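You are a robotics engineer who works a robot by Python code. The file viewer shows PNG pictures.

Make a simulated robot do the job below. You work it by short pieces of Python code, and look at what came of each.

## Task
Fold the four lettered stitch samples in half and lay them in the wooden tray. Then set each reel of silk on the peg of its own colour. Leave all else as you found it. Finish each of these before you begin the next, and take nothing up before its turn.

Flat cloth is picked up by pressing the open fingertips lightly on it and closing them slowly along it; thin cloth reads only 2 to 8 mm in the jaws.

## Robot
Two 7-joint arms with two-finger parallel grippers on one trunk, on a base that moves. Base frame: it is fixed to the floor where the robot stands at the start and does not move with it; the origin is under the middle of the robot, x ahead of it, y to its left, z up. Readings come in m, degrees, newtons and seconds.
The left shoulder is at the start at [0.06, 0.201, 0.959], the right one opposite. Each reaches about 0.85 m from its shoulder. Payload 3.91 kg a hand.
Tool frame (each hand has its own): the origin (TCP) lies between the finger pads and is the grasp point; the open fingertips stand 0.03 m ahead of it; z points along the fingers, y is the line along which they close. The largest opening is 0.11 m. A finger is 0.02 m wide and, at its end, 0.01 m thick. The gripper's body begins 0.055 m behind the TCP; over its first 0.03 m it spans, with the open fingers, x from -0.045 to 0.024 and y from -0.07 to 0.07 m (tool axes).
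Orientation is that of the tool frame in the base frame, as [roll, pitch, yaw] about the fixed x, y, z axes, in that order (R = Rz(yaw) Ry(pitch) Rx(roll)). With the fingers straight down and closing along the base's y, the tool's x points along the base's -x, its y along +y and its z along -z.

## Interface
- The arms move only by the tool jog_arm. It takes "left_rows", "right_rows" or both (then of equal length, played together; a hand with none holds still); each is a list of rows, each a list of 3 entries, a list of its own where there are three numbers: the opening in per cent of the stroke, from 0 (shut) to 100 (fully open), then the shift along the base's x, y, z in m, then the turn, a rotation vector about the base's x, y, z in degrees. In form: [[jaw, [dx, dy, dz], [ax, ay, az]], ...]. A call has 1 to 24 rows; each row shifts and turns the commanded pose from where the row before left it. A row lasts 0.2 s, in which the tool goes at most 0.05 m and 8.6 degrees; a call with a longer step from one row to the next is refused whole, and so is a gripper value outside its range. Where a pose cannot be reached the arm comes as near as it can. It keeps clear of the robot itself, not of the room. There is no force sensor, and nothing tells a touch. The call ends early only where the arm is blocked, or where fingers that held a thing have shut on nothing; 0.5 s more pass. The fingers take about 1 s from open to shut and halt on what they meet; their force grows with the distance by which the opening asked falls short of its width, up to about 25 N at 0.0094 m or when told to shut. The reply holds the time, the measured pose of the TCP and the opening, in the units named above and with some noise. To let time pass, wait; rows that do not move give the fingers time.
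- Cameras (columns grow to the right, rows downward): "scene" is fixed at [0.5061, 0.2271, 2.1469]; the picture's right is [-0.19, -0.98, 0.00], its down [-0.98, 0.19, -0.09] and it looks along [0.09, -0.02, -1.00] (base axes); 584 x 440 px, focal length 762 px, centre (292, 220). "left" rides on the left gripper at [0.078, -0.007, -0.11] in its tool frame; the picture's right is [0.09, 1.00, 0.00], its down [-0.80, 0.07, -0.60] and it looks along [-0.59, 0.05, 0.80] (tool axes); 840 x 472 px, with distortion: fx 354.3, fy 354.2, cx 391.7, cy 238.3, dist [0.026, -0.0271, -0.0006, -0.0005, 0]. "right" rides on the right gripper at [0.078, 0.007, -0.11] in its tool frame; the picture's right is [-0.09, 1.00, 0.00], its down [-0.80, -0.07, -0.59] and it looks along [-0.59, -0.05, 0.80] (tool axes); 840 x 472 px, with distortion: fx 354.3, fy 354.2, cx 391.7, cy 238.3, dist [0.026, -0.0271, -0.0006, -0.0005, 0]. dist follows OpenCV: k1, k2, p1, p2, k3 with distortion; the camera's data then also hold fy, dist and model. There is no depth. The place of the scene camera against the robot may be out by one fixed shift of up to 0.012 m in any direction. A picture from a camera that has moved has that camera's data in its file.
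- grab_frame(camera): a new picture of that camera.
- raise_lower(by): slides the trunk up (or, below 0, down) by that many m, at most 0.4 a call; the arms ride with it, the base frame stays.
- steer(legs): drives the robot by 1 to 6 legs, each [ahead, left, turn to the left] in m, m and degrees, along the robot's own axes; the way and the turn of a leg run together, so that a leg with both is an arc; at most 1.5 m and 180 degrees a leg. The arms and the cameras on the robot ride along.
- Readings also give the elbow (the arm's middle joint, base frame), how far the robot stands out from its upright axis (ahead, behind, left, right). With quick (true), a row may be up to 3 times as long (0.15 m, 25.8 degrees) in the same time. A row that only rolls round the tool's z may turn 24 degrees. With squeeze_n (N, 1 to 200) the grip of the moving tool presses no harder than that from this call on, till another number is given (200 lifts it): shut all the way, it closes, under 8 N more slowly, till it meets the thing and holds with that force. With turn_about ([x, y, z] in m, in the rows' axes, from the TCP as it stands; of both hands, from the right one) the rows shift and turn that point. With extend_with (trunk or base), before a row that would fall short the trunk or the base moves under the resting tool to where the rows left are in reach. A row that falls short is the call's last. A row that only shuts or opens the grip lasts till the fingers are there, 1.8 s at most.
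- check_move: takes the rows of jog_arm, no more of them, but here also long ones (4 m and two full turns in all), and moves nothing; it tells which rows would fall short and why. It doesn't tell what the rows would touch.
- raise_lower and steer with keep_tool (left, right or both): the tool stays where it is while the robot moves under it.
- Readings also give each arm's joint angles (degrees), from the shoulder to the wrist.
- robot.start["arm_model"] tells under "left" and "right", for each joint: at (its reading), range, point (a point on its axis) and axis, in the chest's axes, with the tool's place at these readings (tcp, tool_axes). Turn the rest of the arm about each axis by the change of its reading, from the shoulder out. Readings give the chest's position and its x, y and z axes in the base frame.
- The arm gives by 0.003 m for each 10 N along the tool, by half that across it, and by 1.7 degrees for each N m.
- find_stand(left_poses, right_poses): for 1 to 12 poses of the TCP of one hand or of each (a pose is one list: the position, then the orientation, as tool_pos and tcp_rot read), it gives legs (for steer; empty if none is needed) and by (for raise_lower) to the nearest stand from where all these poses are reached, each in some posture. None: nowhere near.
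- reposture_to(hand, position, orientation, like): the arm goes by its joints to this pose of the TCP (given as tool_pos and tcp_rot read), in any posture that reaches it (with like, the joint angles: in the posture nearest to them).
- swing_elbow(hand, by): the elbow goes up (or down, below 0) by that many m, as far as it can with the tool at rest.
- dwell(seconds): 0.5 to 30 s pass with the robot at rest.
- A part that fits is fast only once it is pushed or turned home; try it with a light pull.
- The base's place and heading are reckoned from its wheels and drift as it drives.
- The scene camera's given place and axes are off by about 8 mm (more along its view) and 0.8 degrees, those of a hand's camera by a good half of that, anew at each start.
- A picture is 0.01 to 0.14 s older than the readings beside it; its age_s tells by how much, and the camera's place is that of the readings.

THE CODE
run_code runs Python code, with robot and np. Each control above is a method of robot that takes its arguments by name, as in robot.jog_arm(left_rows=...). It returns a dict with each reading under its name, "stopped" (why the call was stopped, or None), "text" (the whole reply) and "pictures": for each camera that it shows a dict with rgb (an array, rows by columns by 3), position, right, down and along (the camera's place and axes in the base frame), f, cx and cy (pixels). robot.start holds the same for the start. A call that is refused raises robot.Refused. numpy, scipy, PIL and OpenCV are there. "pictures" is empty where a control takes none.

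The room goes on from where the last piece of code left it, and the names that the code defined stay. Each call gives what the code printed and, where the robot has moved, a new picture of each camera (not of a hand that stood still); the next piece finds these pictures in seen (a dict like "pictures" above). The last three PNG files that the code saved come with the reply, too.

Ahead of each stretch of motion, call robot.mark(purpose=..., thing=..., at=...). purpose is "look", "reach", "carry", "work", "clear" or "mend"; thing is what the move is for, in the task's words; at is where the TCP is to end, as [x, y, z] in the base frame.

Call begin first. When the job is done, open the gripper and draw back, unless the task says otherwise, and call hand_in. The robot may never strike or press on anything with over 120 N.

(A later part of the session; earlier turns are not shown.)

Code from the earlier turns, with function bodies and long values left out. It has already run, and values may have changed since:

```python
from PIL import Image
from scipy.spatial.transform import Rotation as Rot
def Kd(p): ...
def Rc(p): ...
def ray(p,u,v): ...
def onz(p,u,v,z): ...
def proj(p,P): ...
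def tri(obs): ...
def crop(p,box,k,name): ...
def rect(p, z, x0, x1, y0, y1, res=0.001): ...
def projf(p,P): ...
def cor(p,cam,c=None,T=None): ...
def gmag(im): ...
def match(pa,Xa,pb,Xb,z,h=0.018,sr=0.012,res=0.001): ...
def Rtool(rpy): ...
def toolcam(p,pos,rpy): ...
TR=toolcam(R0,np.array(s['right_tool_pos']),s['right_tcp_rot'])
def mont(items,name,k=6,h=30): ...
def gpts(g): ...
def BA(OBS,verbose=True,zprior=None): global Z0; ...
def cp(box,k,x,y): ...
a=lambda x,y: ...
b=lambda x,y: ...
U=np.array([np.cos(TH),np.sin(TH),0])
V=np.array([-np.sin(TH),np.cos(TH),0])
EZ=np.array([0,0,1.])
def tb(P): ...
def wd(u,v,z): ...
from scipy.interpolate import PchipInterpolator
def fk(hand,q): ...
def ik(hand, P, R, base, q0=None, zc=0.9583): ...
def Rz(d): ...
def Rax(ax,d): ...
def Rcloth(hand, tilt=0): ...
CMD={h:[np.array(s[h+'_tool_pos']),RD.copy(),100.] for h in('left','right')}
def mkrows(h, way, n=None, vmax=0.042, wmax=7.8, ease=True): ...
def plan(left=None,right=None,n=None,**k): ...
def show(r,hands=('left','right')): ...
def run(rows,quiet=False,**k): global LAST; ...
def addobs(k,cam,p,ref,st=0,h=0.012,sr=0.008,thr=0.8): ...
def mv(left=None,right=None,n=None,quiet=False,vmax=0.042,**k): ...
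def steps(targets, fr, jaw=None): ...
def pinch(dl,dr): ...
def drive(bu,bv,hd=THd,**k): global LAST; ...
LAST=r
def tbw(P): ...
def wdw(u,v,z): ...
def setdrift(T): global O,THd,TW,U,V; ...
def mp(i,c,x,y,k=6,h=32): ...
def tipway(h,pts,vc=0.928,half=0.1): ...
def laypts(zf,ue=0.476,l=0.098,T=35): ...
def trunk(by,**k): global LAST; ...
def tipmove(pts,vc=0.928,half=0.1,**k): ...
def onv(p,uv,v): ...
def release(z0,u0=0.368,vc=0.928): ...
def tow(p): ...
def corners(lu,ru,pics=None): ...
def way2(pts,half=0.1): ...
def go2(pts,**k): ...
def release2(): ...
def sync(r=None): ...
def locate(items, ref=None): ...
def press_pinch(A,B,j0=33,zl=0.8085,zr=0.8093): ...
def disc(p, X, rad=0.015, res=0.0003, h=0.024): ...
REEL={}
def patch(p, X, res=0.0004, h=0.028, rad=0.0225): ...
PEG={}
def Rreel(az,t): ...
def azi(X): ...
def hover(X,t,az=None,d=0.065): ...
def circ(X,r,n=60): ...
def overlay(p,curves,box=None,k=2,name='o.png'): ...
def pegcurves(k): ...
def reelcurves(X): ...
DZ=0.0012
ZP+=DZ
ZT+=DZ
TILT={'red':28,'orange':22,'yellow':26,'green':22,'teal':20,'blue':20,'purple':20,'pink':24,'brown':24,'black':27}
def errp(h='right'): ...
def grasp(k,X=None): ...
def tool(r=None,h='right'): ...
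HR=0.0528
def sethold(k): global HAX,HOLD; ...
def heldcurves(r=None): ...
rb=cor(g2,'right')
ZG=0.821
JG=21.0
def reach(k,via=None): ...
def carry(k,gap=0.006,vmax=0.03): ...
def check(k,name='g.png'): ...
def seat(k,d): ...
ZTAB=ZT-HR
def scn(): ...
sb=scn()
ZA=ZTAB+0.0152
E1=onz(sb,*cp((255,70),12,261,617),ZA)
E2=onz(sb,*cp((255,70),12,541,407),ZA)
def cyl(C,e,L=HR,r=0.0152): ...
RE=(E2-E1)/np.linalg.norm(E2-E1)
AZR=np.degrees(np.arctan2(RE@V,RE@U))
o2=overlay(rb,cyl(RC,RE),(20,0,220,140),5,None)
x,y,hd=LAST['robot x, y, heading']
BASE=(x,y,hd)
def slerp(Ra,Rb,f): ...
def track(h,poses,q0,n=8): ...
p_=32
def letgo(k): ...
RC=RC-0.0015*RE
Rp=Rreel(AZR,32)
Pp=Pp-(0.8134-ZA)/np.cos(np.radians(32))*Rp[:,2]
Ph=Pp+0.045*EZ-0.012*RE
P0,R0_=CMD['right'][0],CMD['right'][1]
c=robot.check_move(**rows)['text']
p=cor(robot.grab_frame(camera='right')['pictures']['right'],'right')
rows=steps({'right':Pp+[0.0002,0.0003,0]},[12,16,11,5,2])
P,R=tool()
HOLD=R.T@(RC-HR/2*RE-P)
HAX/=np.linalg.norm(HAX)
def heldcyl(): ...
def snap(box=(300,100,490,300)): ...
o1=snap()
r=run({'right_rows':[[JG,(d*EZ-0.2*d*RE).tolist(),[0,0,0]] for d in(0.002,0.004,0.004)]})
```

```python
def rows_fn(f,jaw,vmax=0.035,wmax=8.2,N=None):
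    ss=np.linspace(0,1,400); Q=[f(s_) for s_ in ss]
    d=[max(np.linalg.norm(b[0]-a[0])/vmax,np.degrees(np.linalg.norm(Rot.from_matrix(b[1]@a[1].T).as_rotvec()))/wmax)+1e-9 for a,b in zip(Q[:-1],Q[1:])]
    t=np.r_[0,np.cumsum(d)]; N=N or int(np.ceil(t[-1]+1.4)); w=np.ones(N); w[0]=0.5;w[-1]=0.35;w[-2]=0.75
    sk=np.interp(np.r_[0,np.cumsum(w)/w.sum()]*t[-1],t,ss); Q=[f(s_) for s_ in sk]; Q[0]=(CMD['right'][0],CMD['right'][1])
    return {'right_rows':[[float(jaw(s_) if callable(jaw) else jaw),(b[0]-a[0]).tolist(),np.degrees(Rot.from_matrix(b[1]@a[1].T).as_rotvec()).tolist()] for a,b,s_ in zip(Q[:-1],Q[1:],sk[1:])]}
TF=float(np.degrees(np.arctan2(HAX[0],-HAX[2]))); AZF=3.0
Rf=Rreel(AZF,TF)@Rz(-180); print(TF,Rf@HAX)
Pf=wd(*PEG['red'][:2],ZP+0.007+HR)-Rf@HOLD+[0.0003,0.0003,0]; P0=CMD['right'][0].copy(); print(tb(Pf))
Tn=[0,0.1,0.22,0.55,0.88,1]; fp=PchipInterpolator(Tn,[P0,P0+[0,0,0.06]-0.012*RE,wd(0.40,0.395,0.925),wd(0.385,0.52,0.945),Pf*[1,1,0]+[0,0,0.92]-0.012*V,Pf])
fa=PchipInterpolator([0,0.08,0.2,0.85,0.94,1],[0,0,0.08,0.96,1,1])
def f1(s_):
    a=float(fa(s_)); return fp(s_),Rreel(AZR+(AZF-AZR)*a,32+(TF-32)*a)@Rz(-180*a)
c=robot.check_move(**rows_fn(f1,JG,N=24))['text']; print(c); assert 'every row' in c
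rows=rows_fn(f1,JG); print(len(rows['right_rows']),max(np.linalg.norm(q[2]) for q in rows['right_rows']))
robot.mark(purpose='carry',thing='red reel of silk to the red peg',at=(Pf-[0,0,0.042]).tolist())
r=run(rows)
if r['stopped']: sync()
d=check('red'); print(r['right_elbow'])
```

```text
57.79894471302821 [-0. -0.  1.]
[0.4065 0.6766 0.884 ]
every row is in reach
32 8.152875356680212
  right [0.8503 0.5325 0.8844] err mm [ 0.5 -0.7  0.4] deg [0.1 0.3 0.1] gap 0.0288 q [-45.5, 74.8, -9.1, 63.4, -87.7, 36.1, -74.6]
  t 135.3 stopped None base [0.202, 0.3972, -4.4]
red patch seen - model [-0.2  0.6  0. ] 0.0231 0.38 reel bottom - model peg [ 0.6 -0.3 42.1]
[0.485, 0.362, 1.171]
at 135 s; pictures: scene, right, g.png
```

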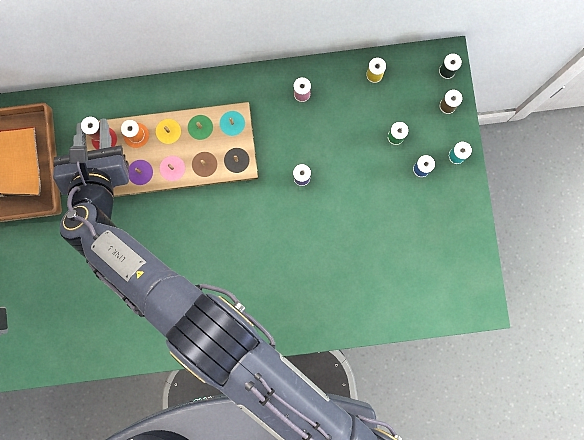

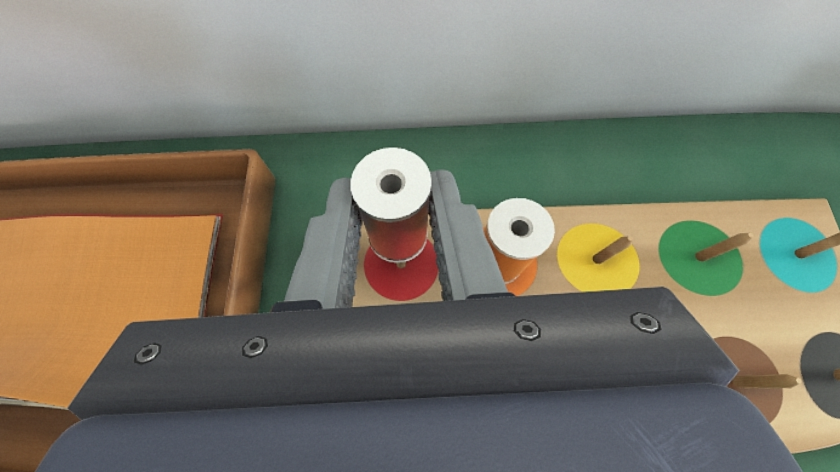

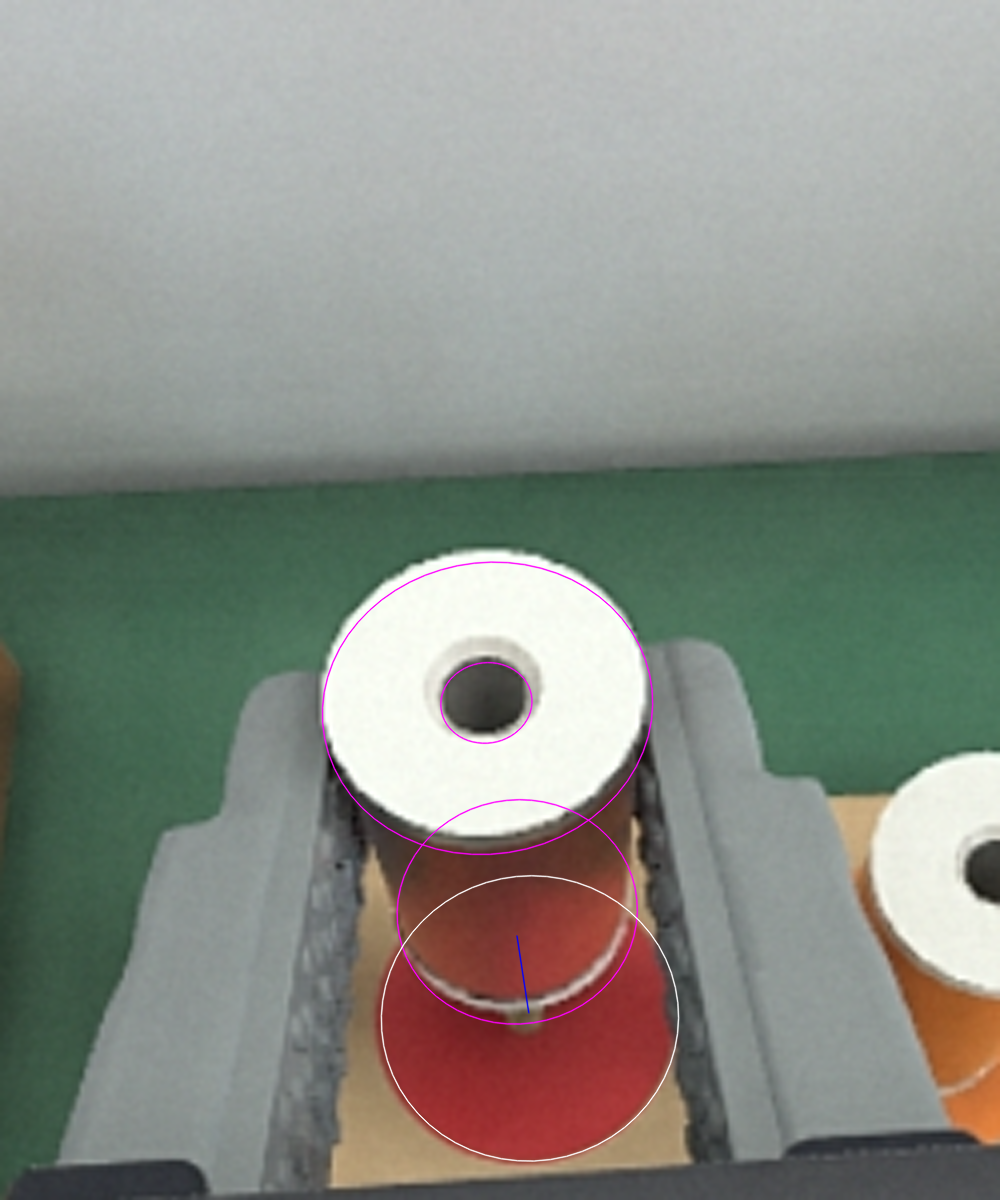

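```python
def tool_pic(p):
    R=Rc(p)@Rc(TR).T; u_,_,vt=np.linalg.svd(R); R=u_@vt
    return np.array(p['position'])-R@TR['position'],R
for i in range(3):
    g=robot.grab_frame(camera='right')['pictures']['right']; P,R=tool_pic(g); print(P,tool()[0],np.degrees(Rot.from_matrix(R@tool()[1].T).as_rotvec()),tb(P+R@(HOLD-HR*HAX))-PEG['red'])
p=cor(g,'right')
for k in('red','yellow','green'):
    d=patch(p,wd(*PEG[k])); print(k,((tb(d['c'])-PEG[k])*1000).round(1),d['inl'])
overlay(p,cyl(P+R@(HOLD-HR/2*HAX),R@HAX)+pegcurves('red')+pegcurves('yellow'),(330,130,660,310),4,'g.png')
sb=scn(); d=disc(sb,P+R@HOLD); print('scene top',(tb(d['c'])-PEG['red'])*1000,d['inl'])
```

```text
[0.8509 0.5327 0.8847] [0.8503 0.5325 0.8844] [-0.0398 -0.0089 -0.0064] [ 0.0012 -0.      0.0424]
[0.8509 0.5327 0.8847] [0.8503 0.5325 0.8844] [-0.0398 -0.0089 -0.0064] [ 0.0012 -0.      0.0424]
[0.8509 0.5327 0.8847] [0.8503 0.5325 0.8844] [-0.0398 -0.0089 -0.0064] [ 0.0012 -0.      0.0424]
red [-0.3  0.7  0. ] 0.35555555555555557
yellow [0.1 0.4 0. ] 0.5888888888888889
green [0.  0.4 0. ] 0.9555555555555556
scene top [ 3.2695 -0.8862 95.2404] 0.8797250859106529
at 135 s; pictures: g.png
```

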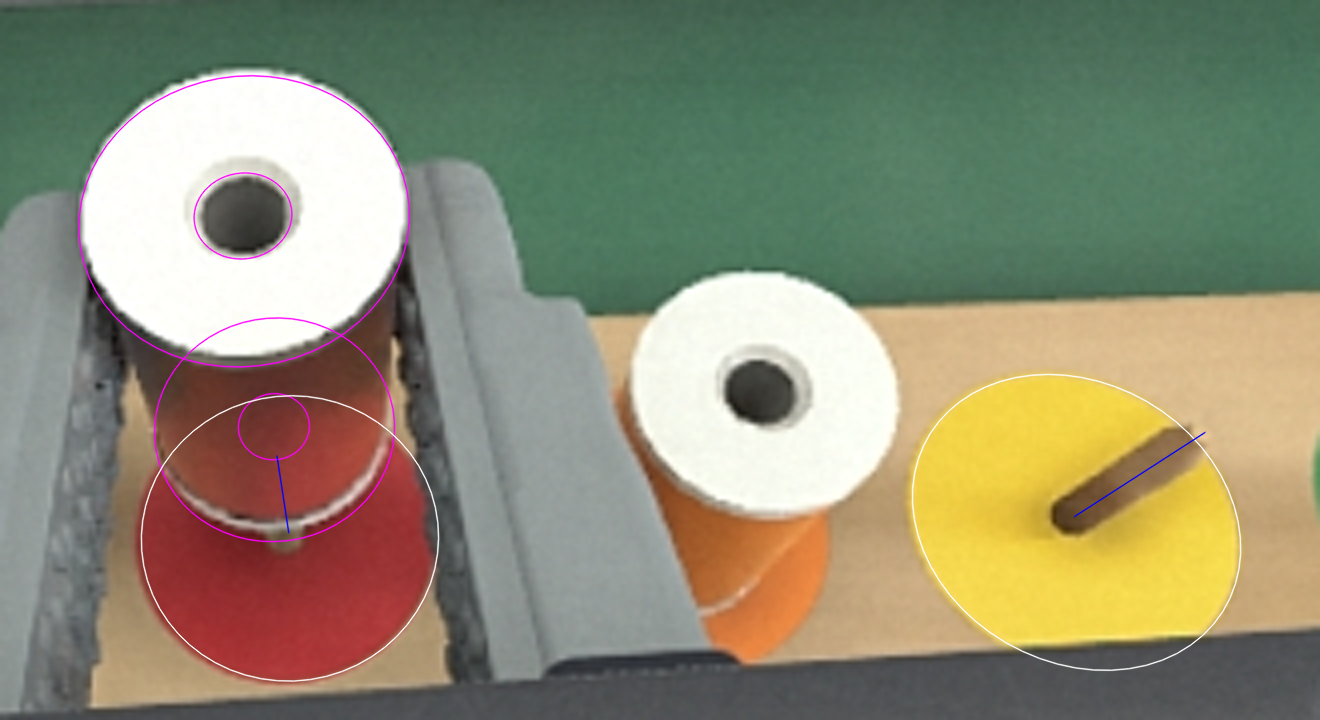

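```python
def seat2(lat,H):
    fr=np.array([2,4,5,8,10,8,4,2.]); fr/=fr.sum(); lf=[0.7,0.3]+[0]*6
    rows=[[JG,(lat*a+[0,0,H*f]).tolist(),[0,0,0]] for a,f in zip(lf,fr)]
    r=run({'right_rows':rows})
    if r['stopped']: sync()
    return r
r=seat2(-0.0025*U+0.0006*V,-0.0422)
g=robot.grab_frame(camera='right')['pictures']['right']; P,R=tool_pic(g); print(tb(P+R@(HOLD-HR*HAX))-PEG['red'])
overlay(cor(g,'right'),cyl(P+R@(HOLD-HR/2*HAX),R@HAX)+pegcurves('red'),(310,130,640,310),4,'g.png');
```

```text
right [0.8479 0.5331 0.8432] err mm [ 0.6 -0.9  1.4] deg [0.1 0.1 0.1] gap 0.0288 q [-45.9, 79.4, -11.5, 63.1, -91.6, 34.6, -67.3]
  t 137.1 stopped None base [0.202, 0.3972, -4.4]
[-0.0011  0.0004  0.0014]
at 137 s; pictures: scene, right, g.png
```

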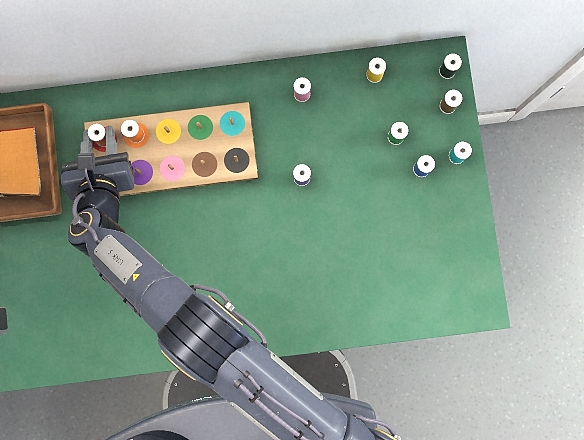

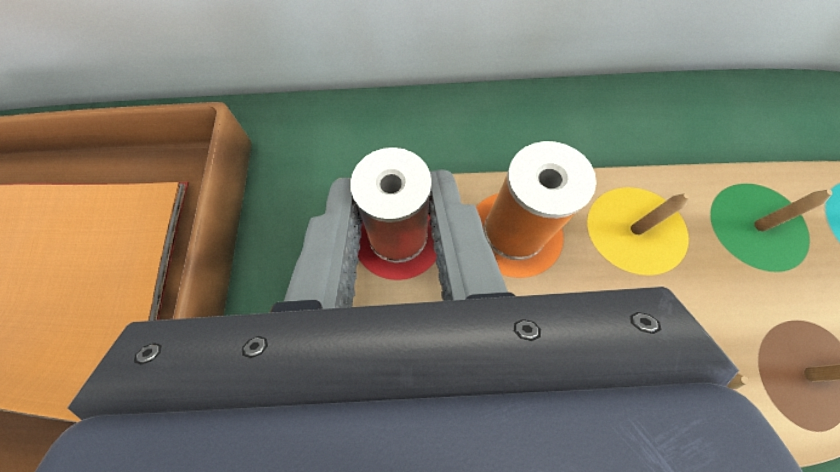

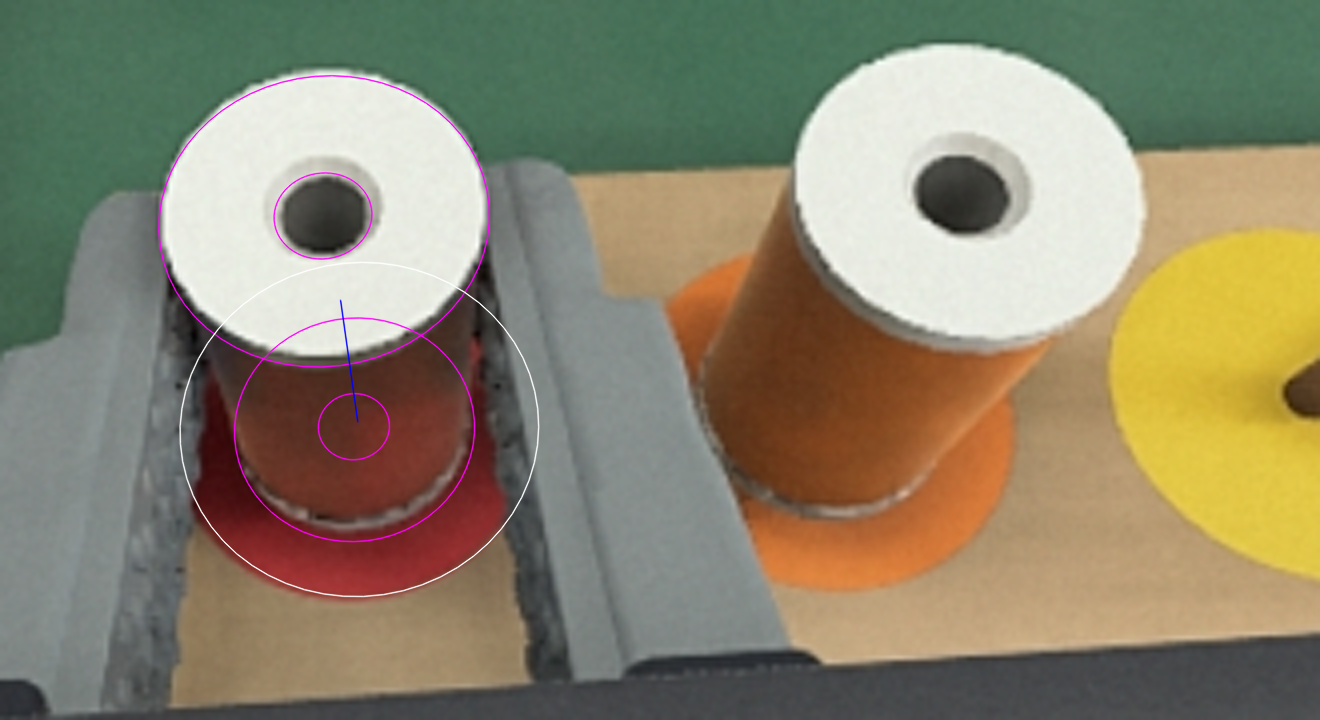

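```python
robot.mark(purpose='clear',thing='red reel of silk on its peg',at=(CMD['right'][0]+[0,0,0.045]-0.03*U).tolist())
r=run({'right_rows':[[37,[0,0,0],[0,0,0]]]+[[37,(dz*EZ-0.7*dz*U).tolist(),[0,0,0]] for dz in(0.008,0.016,0.02)]},quiet=True); assert not r['stopped']
k='yellow'; X=REEL[k]; Ph,Rg=hover(X,TILT[k],d=0.062); off=np.array([0.0006,0.0005,0]); G=wd(X[0],X[1],ZG)+off; P0=CMD['right'][0].copy()
fp=PchipInterpolator([0,0.12,0.45,0.8,0.9,1],[P0,wd(0.365,0.64,0.93),wd(0.39,0.42,0.95),Ph+[0,0,0.03]+0.03*V-0.012*U,Ph+off,G])
fa=PchipInterpolator([0,0.1,0.75,0.86,1],[0,0.06,0.95,1,1])
def f2(s_):
    a=float(fa(s_)); return fp(s_),Rreel(AZF+(azi(X)-AZF)*a,TF+(TILT[k]-TF)*a)@Rz(-180*(1-a))
c=robot.check_move(**rows_fn(f2,46,N=24))['text']; print(c); assert 'every row' in c
rows=rows_fn(f2,46,vmax=0.04); print(len(rows['right_rows']))
robot.mark(purpose='reach',thing='yellow reel of silk',at=G.tolist())
r=run(rows); assert not r['stopped']
def gripcheck(k):
    g=robot.grab_frame(camera='right')['pictures']['right']; p=cor(g,'right'); P,R=tool_pic(g)
    print('reel in tool frame',(R.T@(wd(*REEL[k])-P)*1000).round(1))
    return overlay(p,reelcurves(wd(*REEL[k])),(300,100,490,310),4,'g.png')
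gripcheck(k);
```

```text
every row is in reach
28
  right [0.8901 0.028  0.8209] err mm [-0.  -1.4 -0.1] deg [ 0.1 -0.1 -0. ] gap 0.0508 q [6.1, 60.6, -6.9, 55.1, -21.0, 36.1, 11.0]
  t 145.3 stopped None base [0.202, 0.3972, -4.4]
reel in tool frame [ -4.3   0.9 -11.6]
at 145 s; pictures: scene, right, g.png
```

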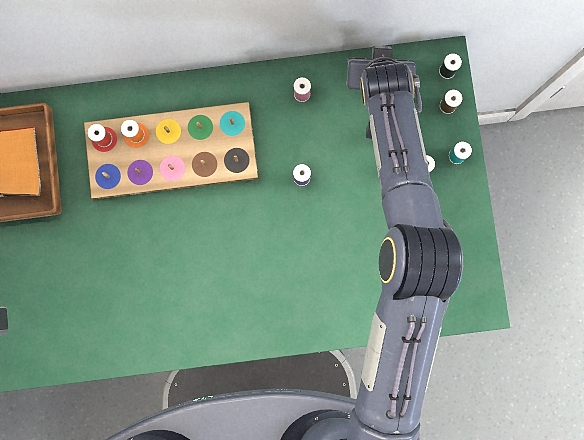

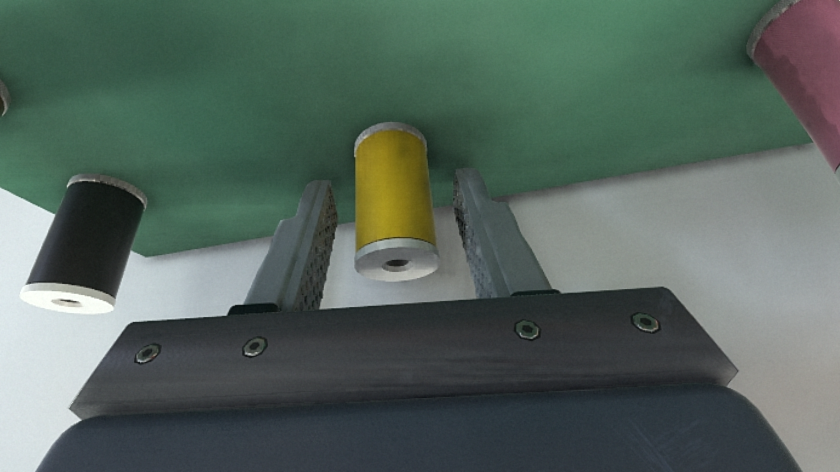

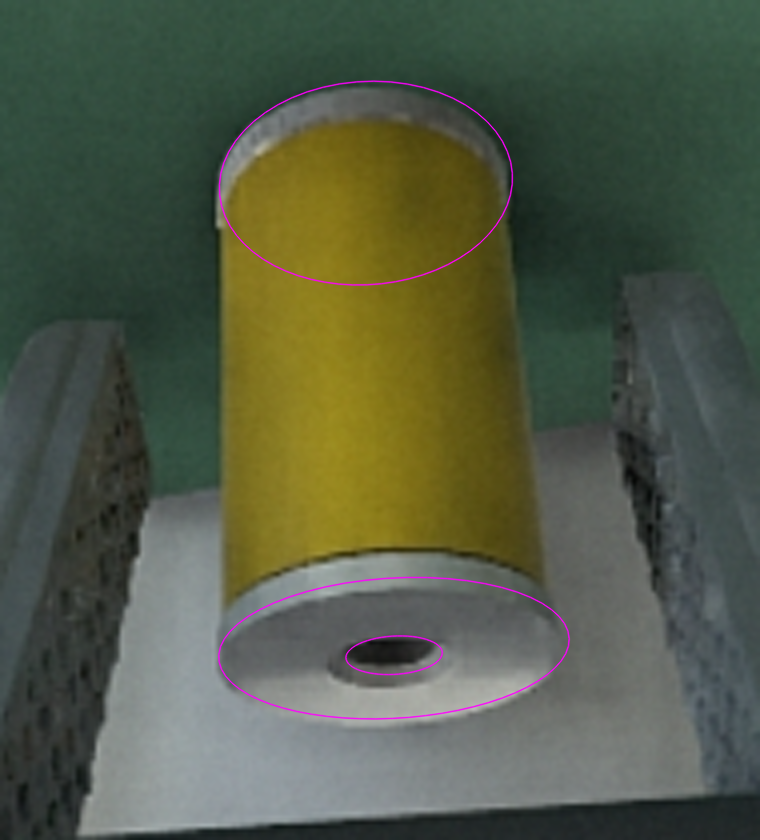

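```python
def sethold(k):
    global HOLD,HAX
    P,R=tool_pic(robot.grab_frame(camera='right')['pictures']['right']); X=R.T@(wd(*REEL[k])-P); print('hold',(X*1000).round(1)); X[1]=0; HOLD=X; HAX=R.T@EZ
def check(k,name='g.png'):
    g=robot.grab_frame(camera='right')['pictures']['right']; p=cor(g,'right'); d=patch(p,wd(*PEG[k]))
    P,R=tool_pic(g); B=P+R@(HOLD-HR*HAX)
    ok=d['inl']>0.6 and abs(d['r']-0.023)<0.0006
    d['D']=(d['c'] if ok else wd(*PEG[k])+0.0005*V)-B
    print(k,'patch seen - model',((tb(d['c'])-PEG[k])*1000).round(1),round(d['r'],4),round(d['inl'],2),'to go mm',(d['D']*1000).round(1))
    overlay(p,cyl(P+R@(HOLD-HR/2*HAX),R@HAX)+pegcurves(k),(290,20,500,300),3,name); return d
def take(k):
    r=run({'right_rows':[[JG,[0,0,0],[0,0,0]]]},quiet=True); print('gap',r['right_finger_gap']); assert 0.026<r['right_finger_gap']<0.031 and not r['stopped']
    sethold(k); r=carry(k); assert not r['stopped']; return check(k)
d=take('yellow')
```

```text
gap 0.029
hold [ -4.3  -0.3 -11.6]
  right [0.86   0.4173 0.8777] err mm [ 0.2 -0.2 -0. ] deg [ 0.  -0.1  0.3] gap 0.029 q [-24.5, 65.1, 0.9, 58.3, -27.3, 41.1, 14.0]
  t 150.9 stopped None base [0.202, 0.3972, -4.4]
yellow patch seen - model [0.2 0.5 0. ] 0.023 0.92 to go mm [ -0.9   0.  -41. ]
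at 151 s; pictures: scene, right, g.png
```

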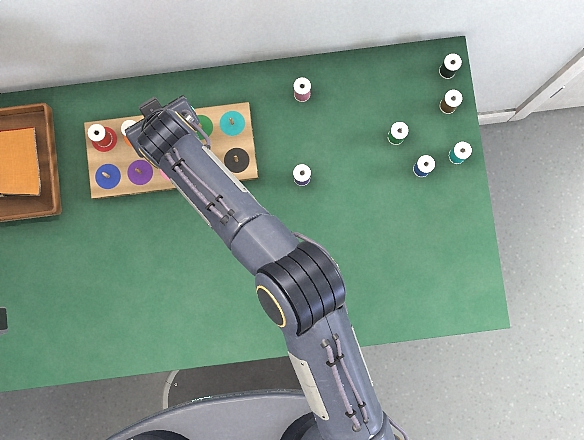

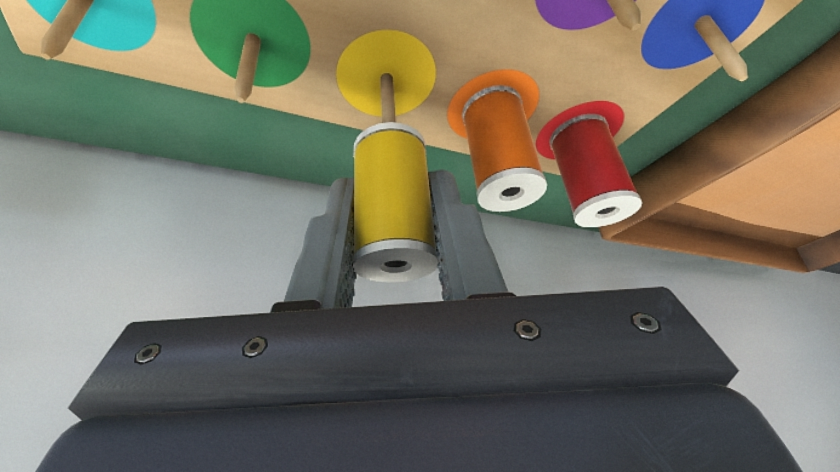

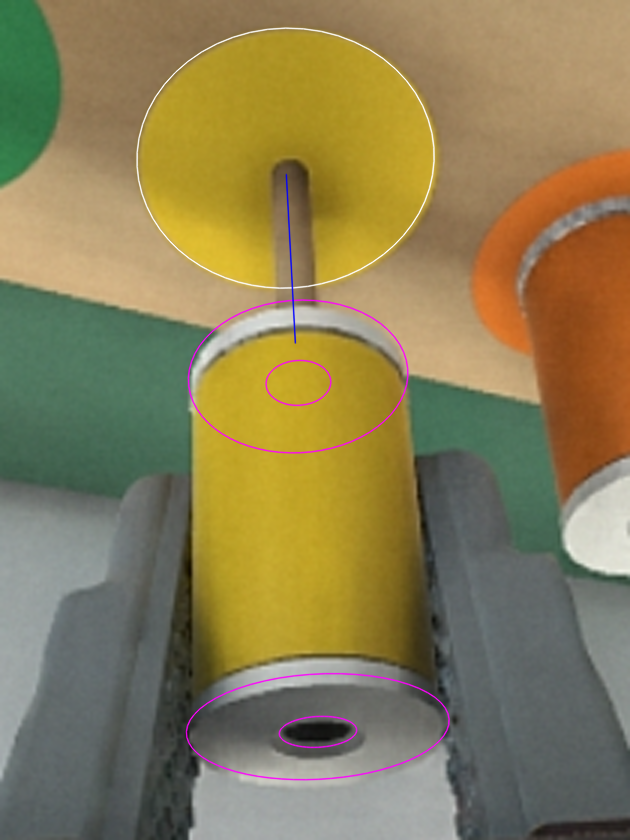

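```python
def put(k,d,back=0.0004):
    D=d['D'].copy(); assert np.linalg.norm(D[:2])<0.004,D
    R=CMD['right'][1]; a=np.array([R[0,2],R[1,2],0]); a/=np.linalg.norm(a)
    r=seat2(np.r_[D[:2],0]-back*a,D[2]); assert not r['stopped']
    e=errp(); assert abs(e[2])<0.0025,e
    g=robot.grab_frame(camera='right')['pictures']['right']; P,R=tool_pic(g)
    overlay(cor(g,'right'),cyl(P+R@(HOLD-HR/2*HAX),R@HAX)+pegcurves(k),(290,70,500,300),3,'seated.png')
    r=letgo(k); assert not r['stopped']
def goto(k):
    r=run(reach(k)); assert not r['stopped']; gripcheck(k)
put('yellow',d); goto('green')
```

```text
right [0.8583 0.4174 0.8365] err mm [-0.1  0.1 -0.2] deg [ 0.  -0.1  0.2] gap 0.029 q [-23.9, 68.4, -0.4, 59.7, -27.9, 36.2, 15.2]
  t 152.9 stopped None base [0.202, 0.3972, -4.4]
  right [0.7697 0.0157 0.8207] err mm [ 0.  -0.2 -0.3] deg [ 0.2 -0.1  0.1] gap 0.051 q [4.8, 44.8, -12.7, 85.4, -23.2, 25.1, 17.4]
  t 157.8 stopped None base [0.202, 0.3972, -4.4]
reel in tool frame [ -3.7  -0.5 -11.8]
at 158 s; pictures: scene, right, seated.png, g.png
```

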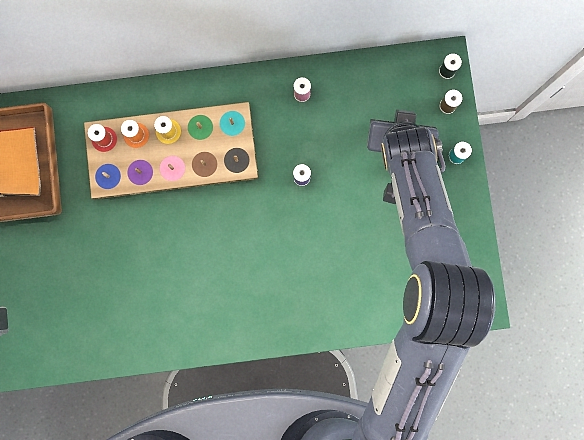

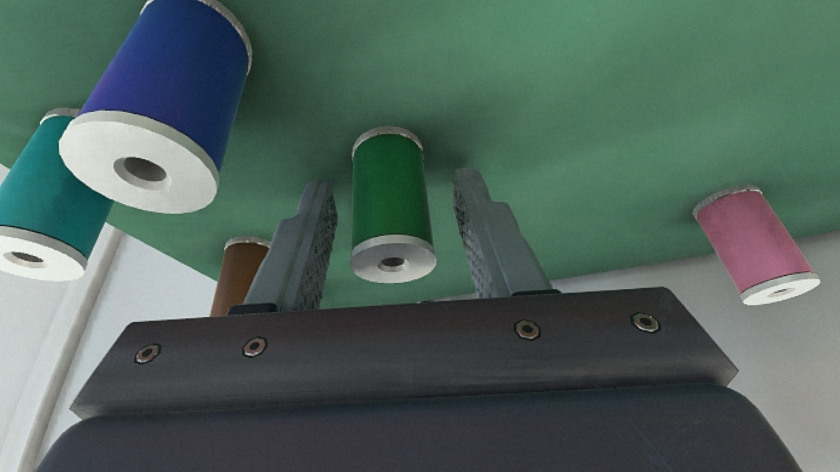

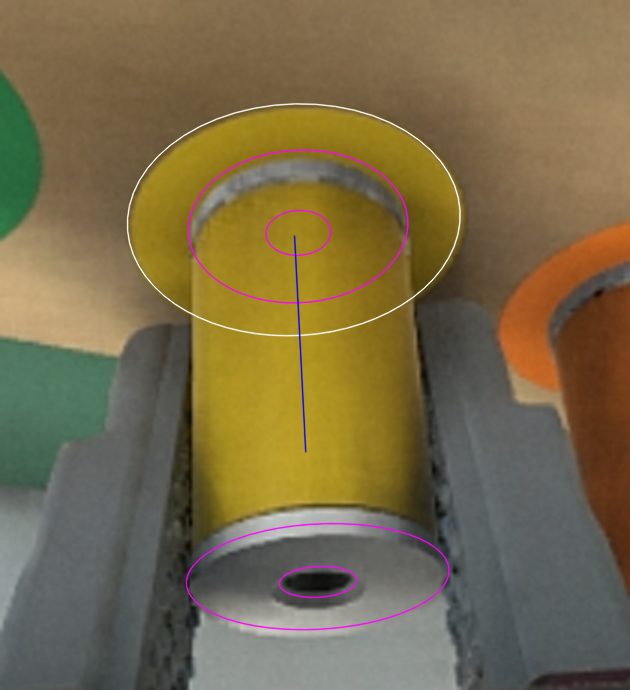

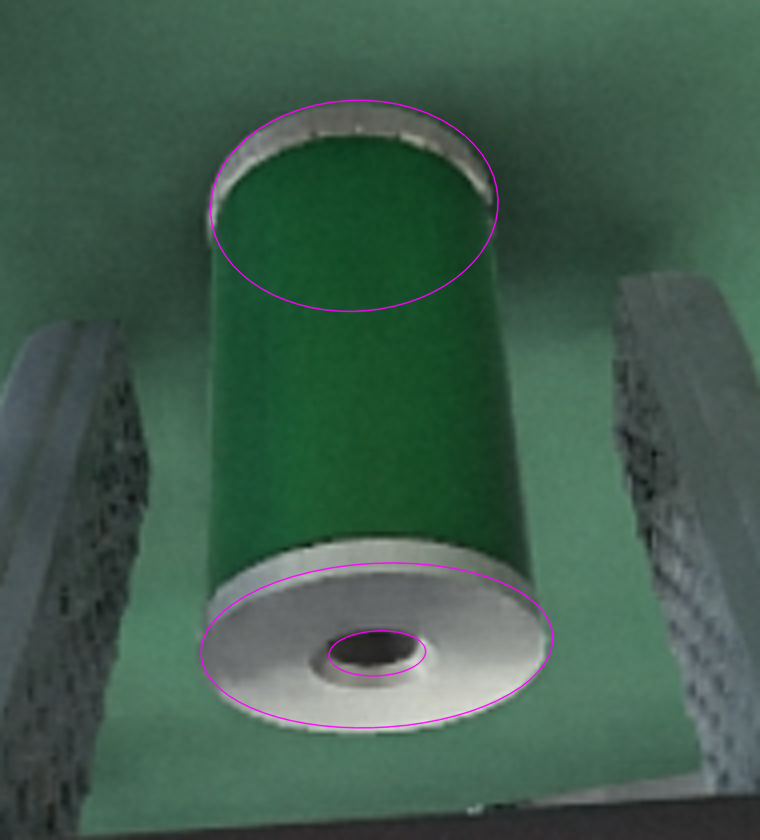

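```python
d=take('green')
```

```text
gap 0.0285
hold [ -3.8  -0.5 -11.4]
  right [0.8554 0.3593 0.8777] err mm [ 0.4 -0.1 -0.3] deg [ 0.3 -0.1  0.2] gap 0.0285 q [-21.2, 61.4, -1.1, 61.3, -24.6, 43.8, 13.0]
  t 162.3 stopped None base [0.202, 0.3972, -4.4]
green patch seen - model [0.2 0.5 0. ] 0.023 0.96 to go mm [ -1.4  -0.3 -40.8]
at 162 s; pictures: scene, right, g.png
```

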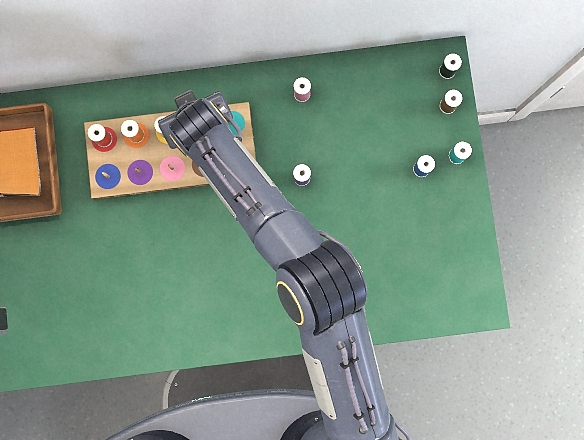

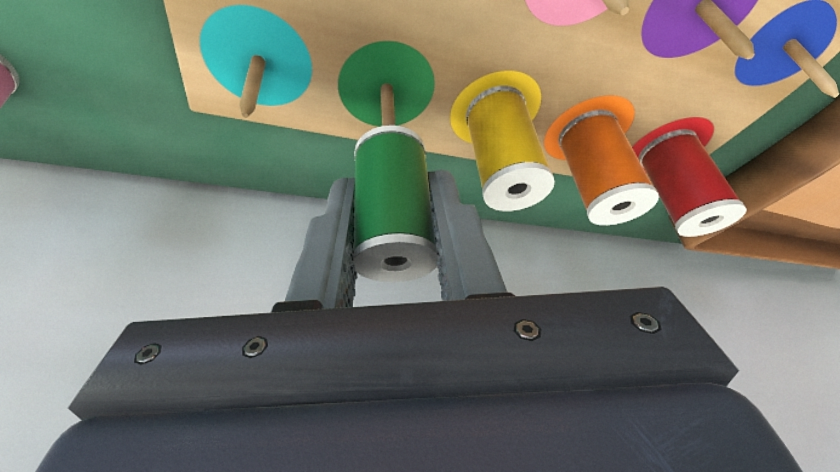

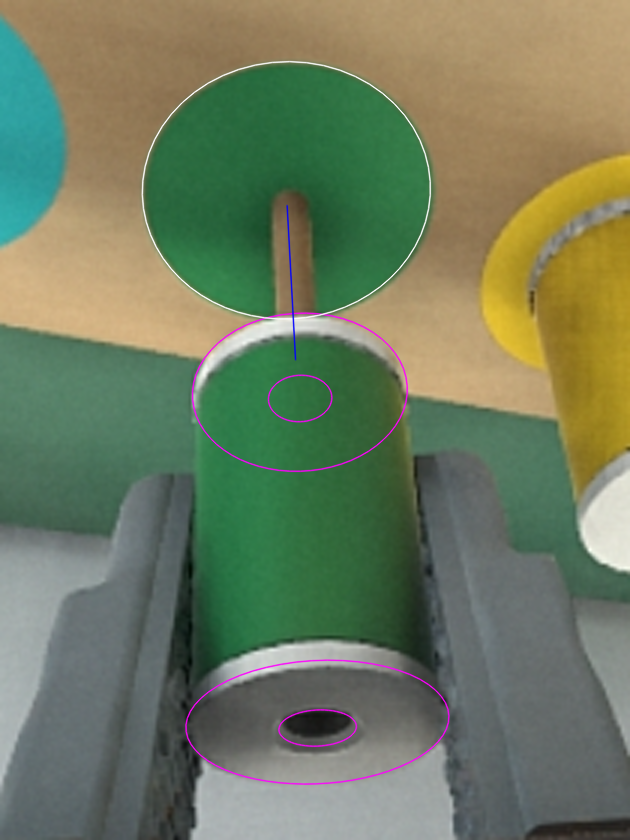

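```python
put('green',d,back=0.0002); goto('teal')
```

```text
right [0.854  0.3588 0.8372] err mm [ 0.7 -0.2 -0. ] deg [ 0.3 -0.1  0.1] gap 0.0285 q [-19.8, 64.7, -1.2, 62.8, -26.5, 39.2, 14.6]
  t 164.3 stopped None base [0.202, 0.3972, -4.4]
  right [ 0.7132 -0.0851  0.8211] err mm [-0.  -0.9  0.1] deg [ 0.2 -0.2  0.1] gap 0.0495 q [14.3, 40.4, -15.3, 86.3, -17.0, 26.1, 12.7]
  t 169.4 stopped None base [0.202, 0.3972, -4.4]
reel in tool frame [ -3.3   0.2 -11.6]
at 169 s; pictures: scene, right, seated.png, g.png
```

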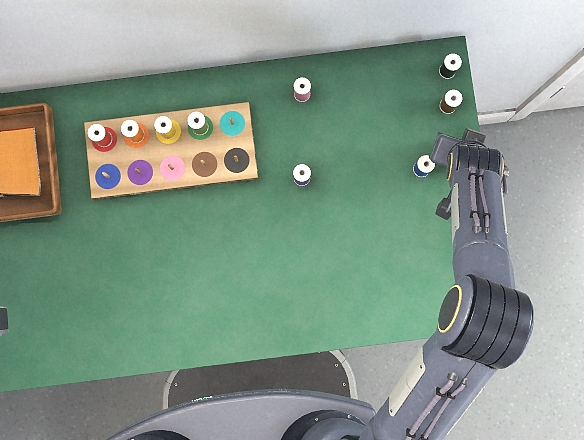

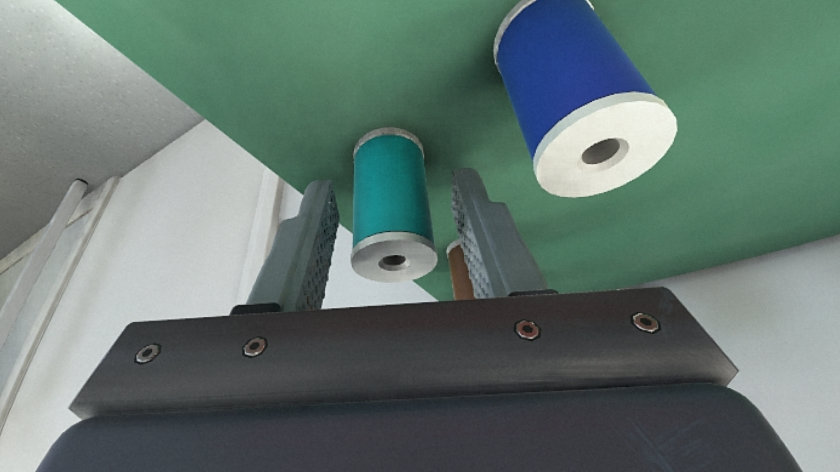

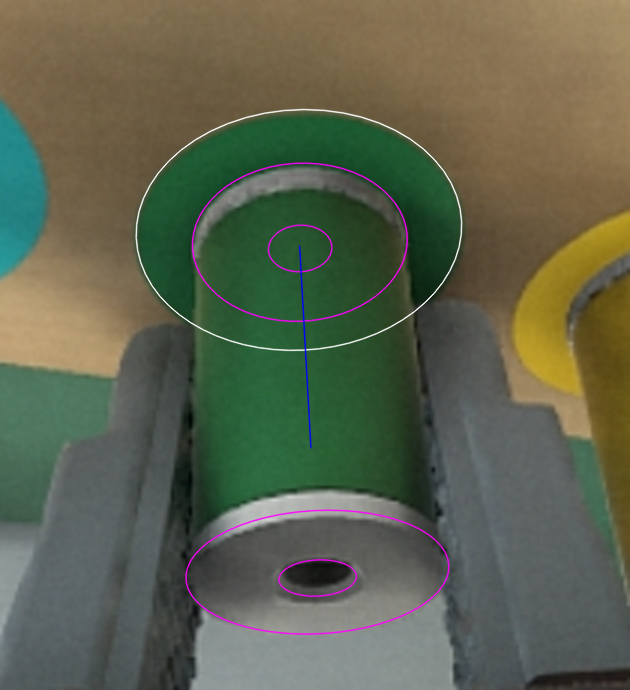

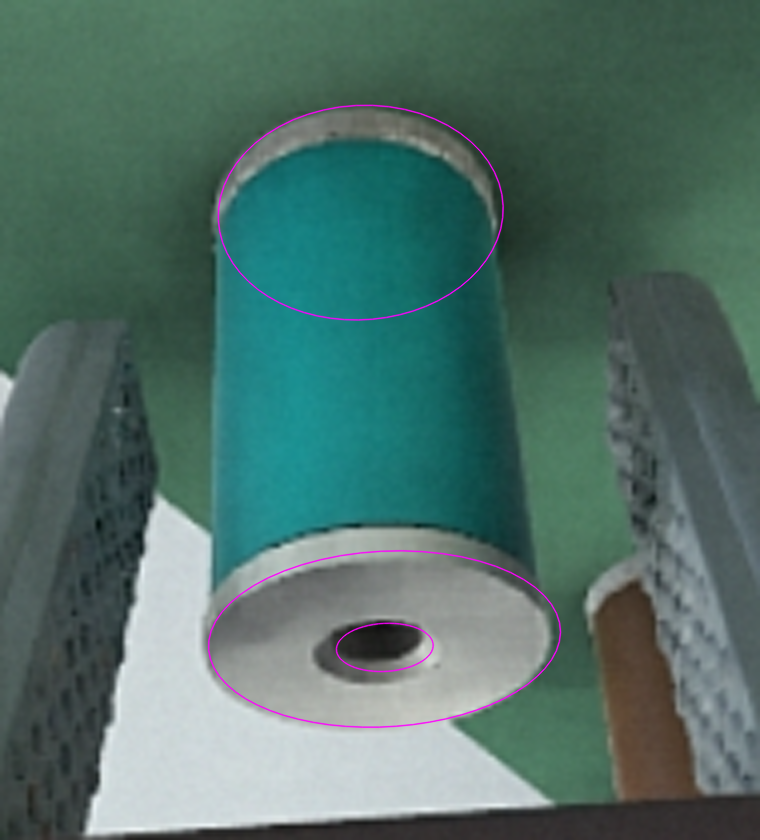

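```python
d=take('teal')
```

```text
gap 0.0283
hold [ -3.3   0.1 -11.3]
  right [0.8508 0.3022 0.8787] err mm [0.1 0.8 0.5] deg [-0.   0.1  0.2] gap 0.0281 q [-17.4, 58.0, -2.4, 64.3, -24.0, 45.0, 13.1]
  t 174.5 stopped None base [0.202, 0.3972, -4.4]
teal patch seen - model [0.2 0.3 0. ] 0.023 0.87 to go mm [ -0.9  -0.8 -41.4]
at 174 s; pictures: scene, right, g.png
```

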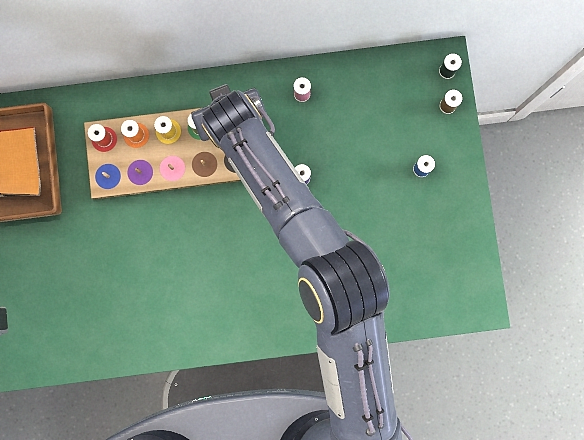

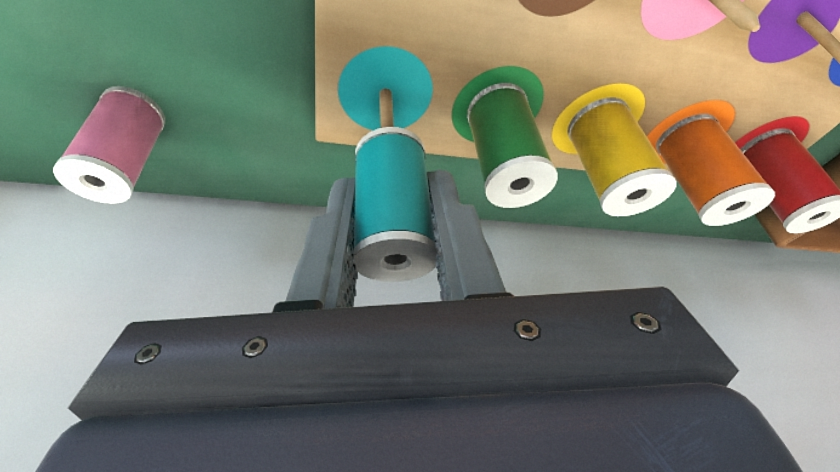

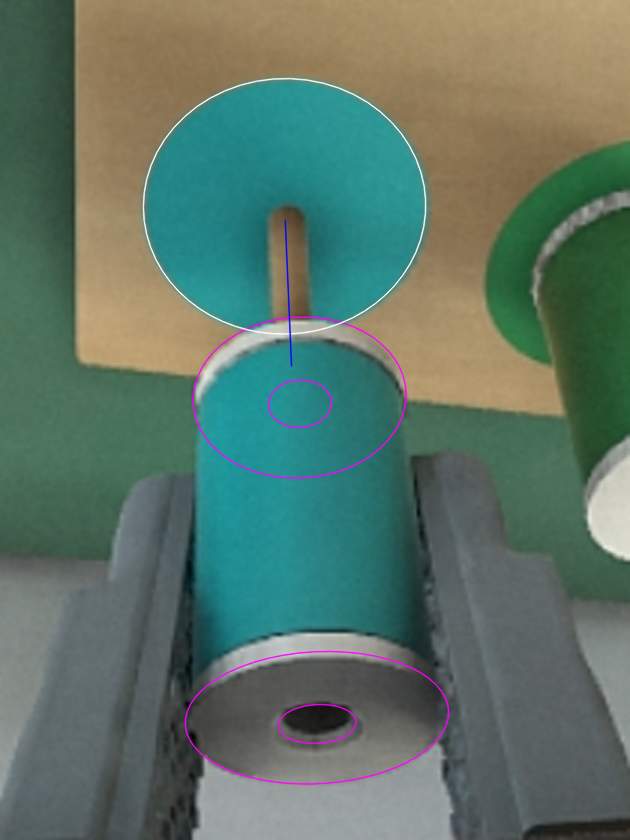

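```python
put('teal',d,back=0.0002); goto('blue')
```

```text
right [0.8495 0.3005 0.8375] err mm [-0.1 -0.   0.7] deg [-0.  -0.   0.2] gap 0.0281 q [-16.3, 61.2, -3.4, 65.9, -24.6, 39.8, 13.9]
  t 176.3 stopped None base [0.202, 0.3972, -4.4]
  right [ 0.7032 -0.0169  0.8215] err mm [ 0.6 -0.4  0.5] deg [ 0.  -0.2  0.1] gap 0.0499 q [6.6, 38.0, -16.6, 96.3, -23.3, 21.2, 19.1]
  t 181.9 stopped None base [0.202, 0.3972, -4.4]
reel in tool frame [ -2.7  -0.6 -11.4]
at 182 s; pictures: scene, right, seated.png, g.png
```

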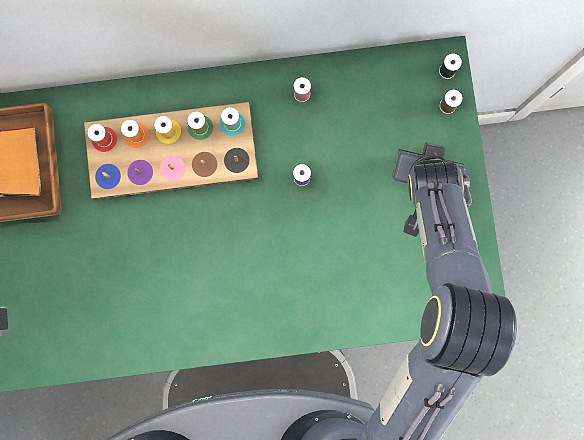

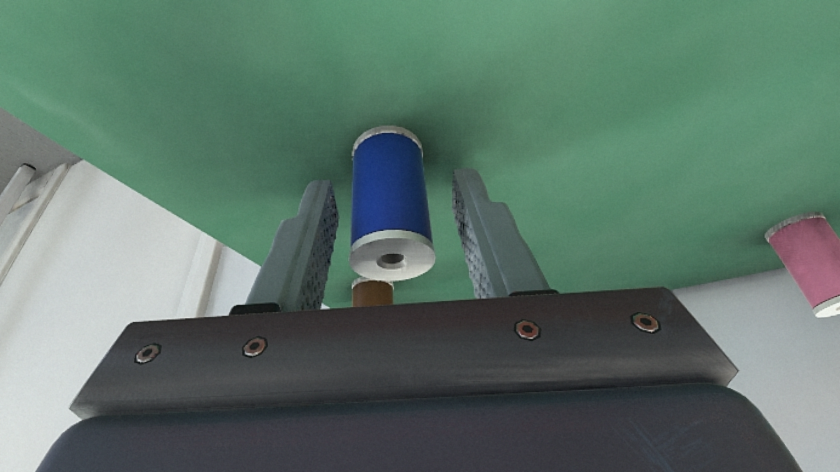

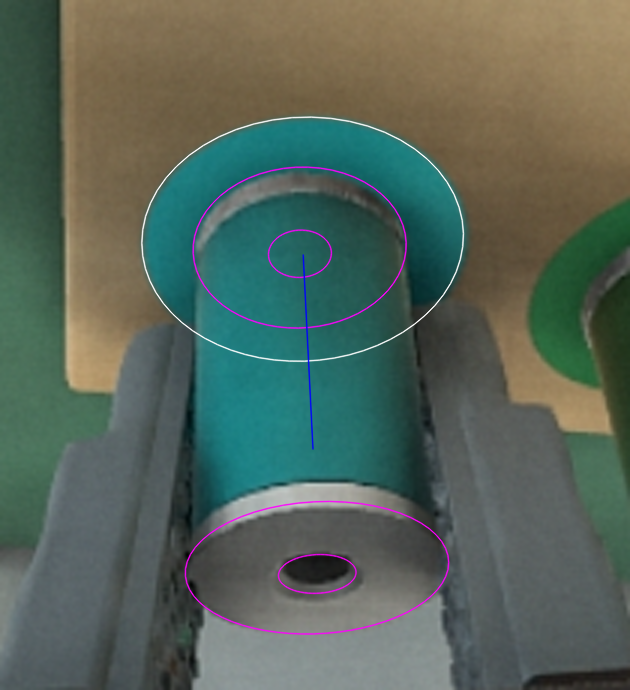

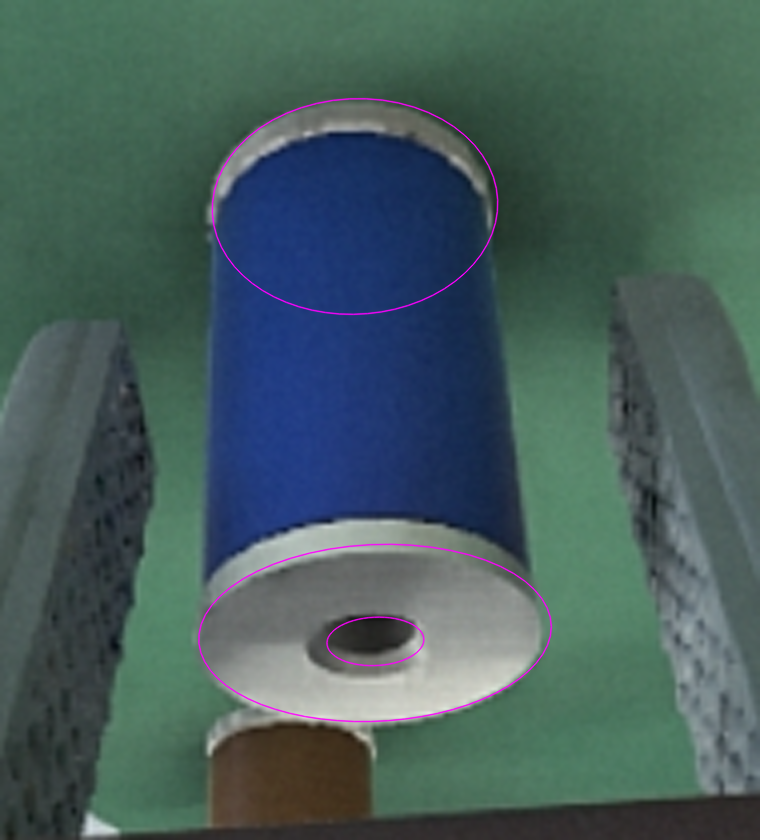

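```python
d=take('blue')
```

```text
gap 0.029
hold [ -2.7  -0.7 -11.2]
  right [0.8009 0.5387 0.8784] err mm [ 0.3 -0.2 -0.1] deg [ 0.1 -0.2  0.2] gap 0.029 q [-34.6, 71.6, 4.5, 50.6, -25.5, 51.5, 11.1]
  t 188.7 stopped None base [0.202, 0.3972, -4.4]
blue patch seen - model [-0.2  0.5  0. ] 0.023 0.9 to go mm [ -1.4  -0.  -40.8]
at 189 s; pictures: scene, right, g.png
```

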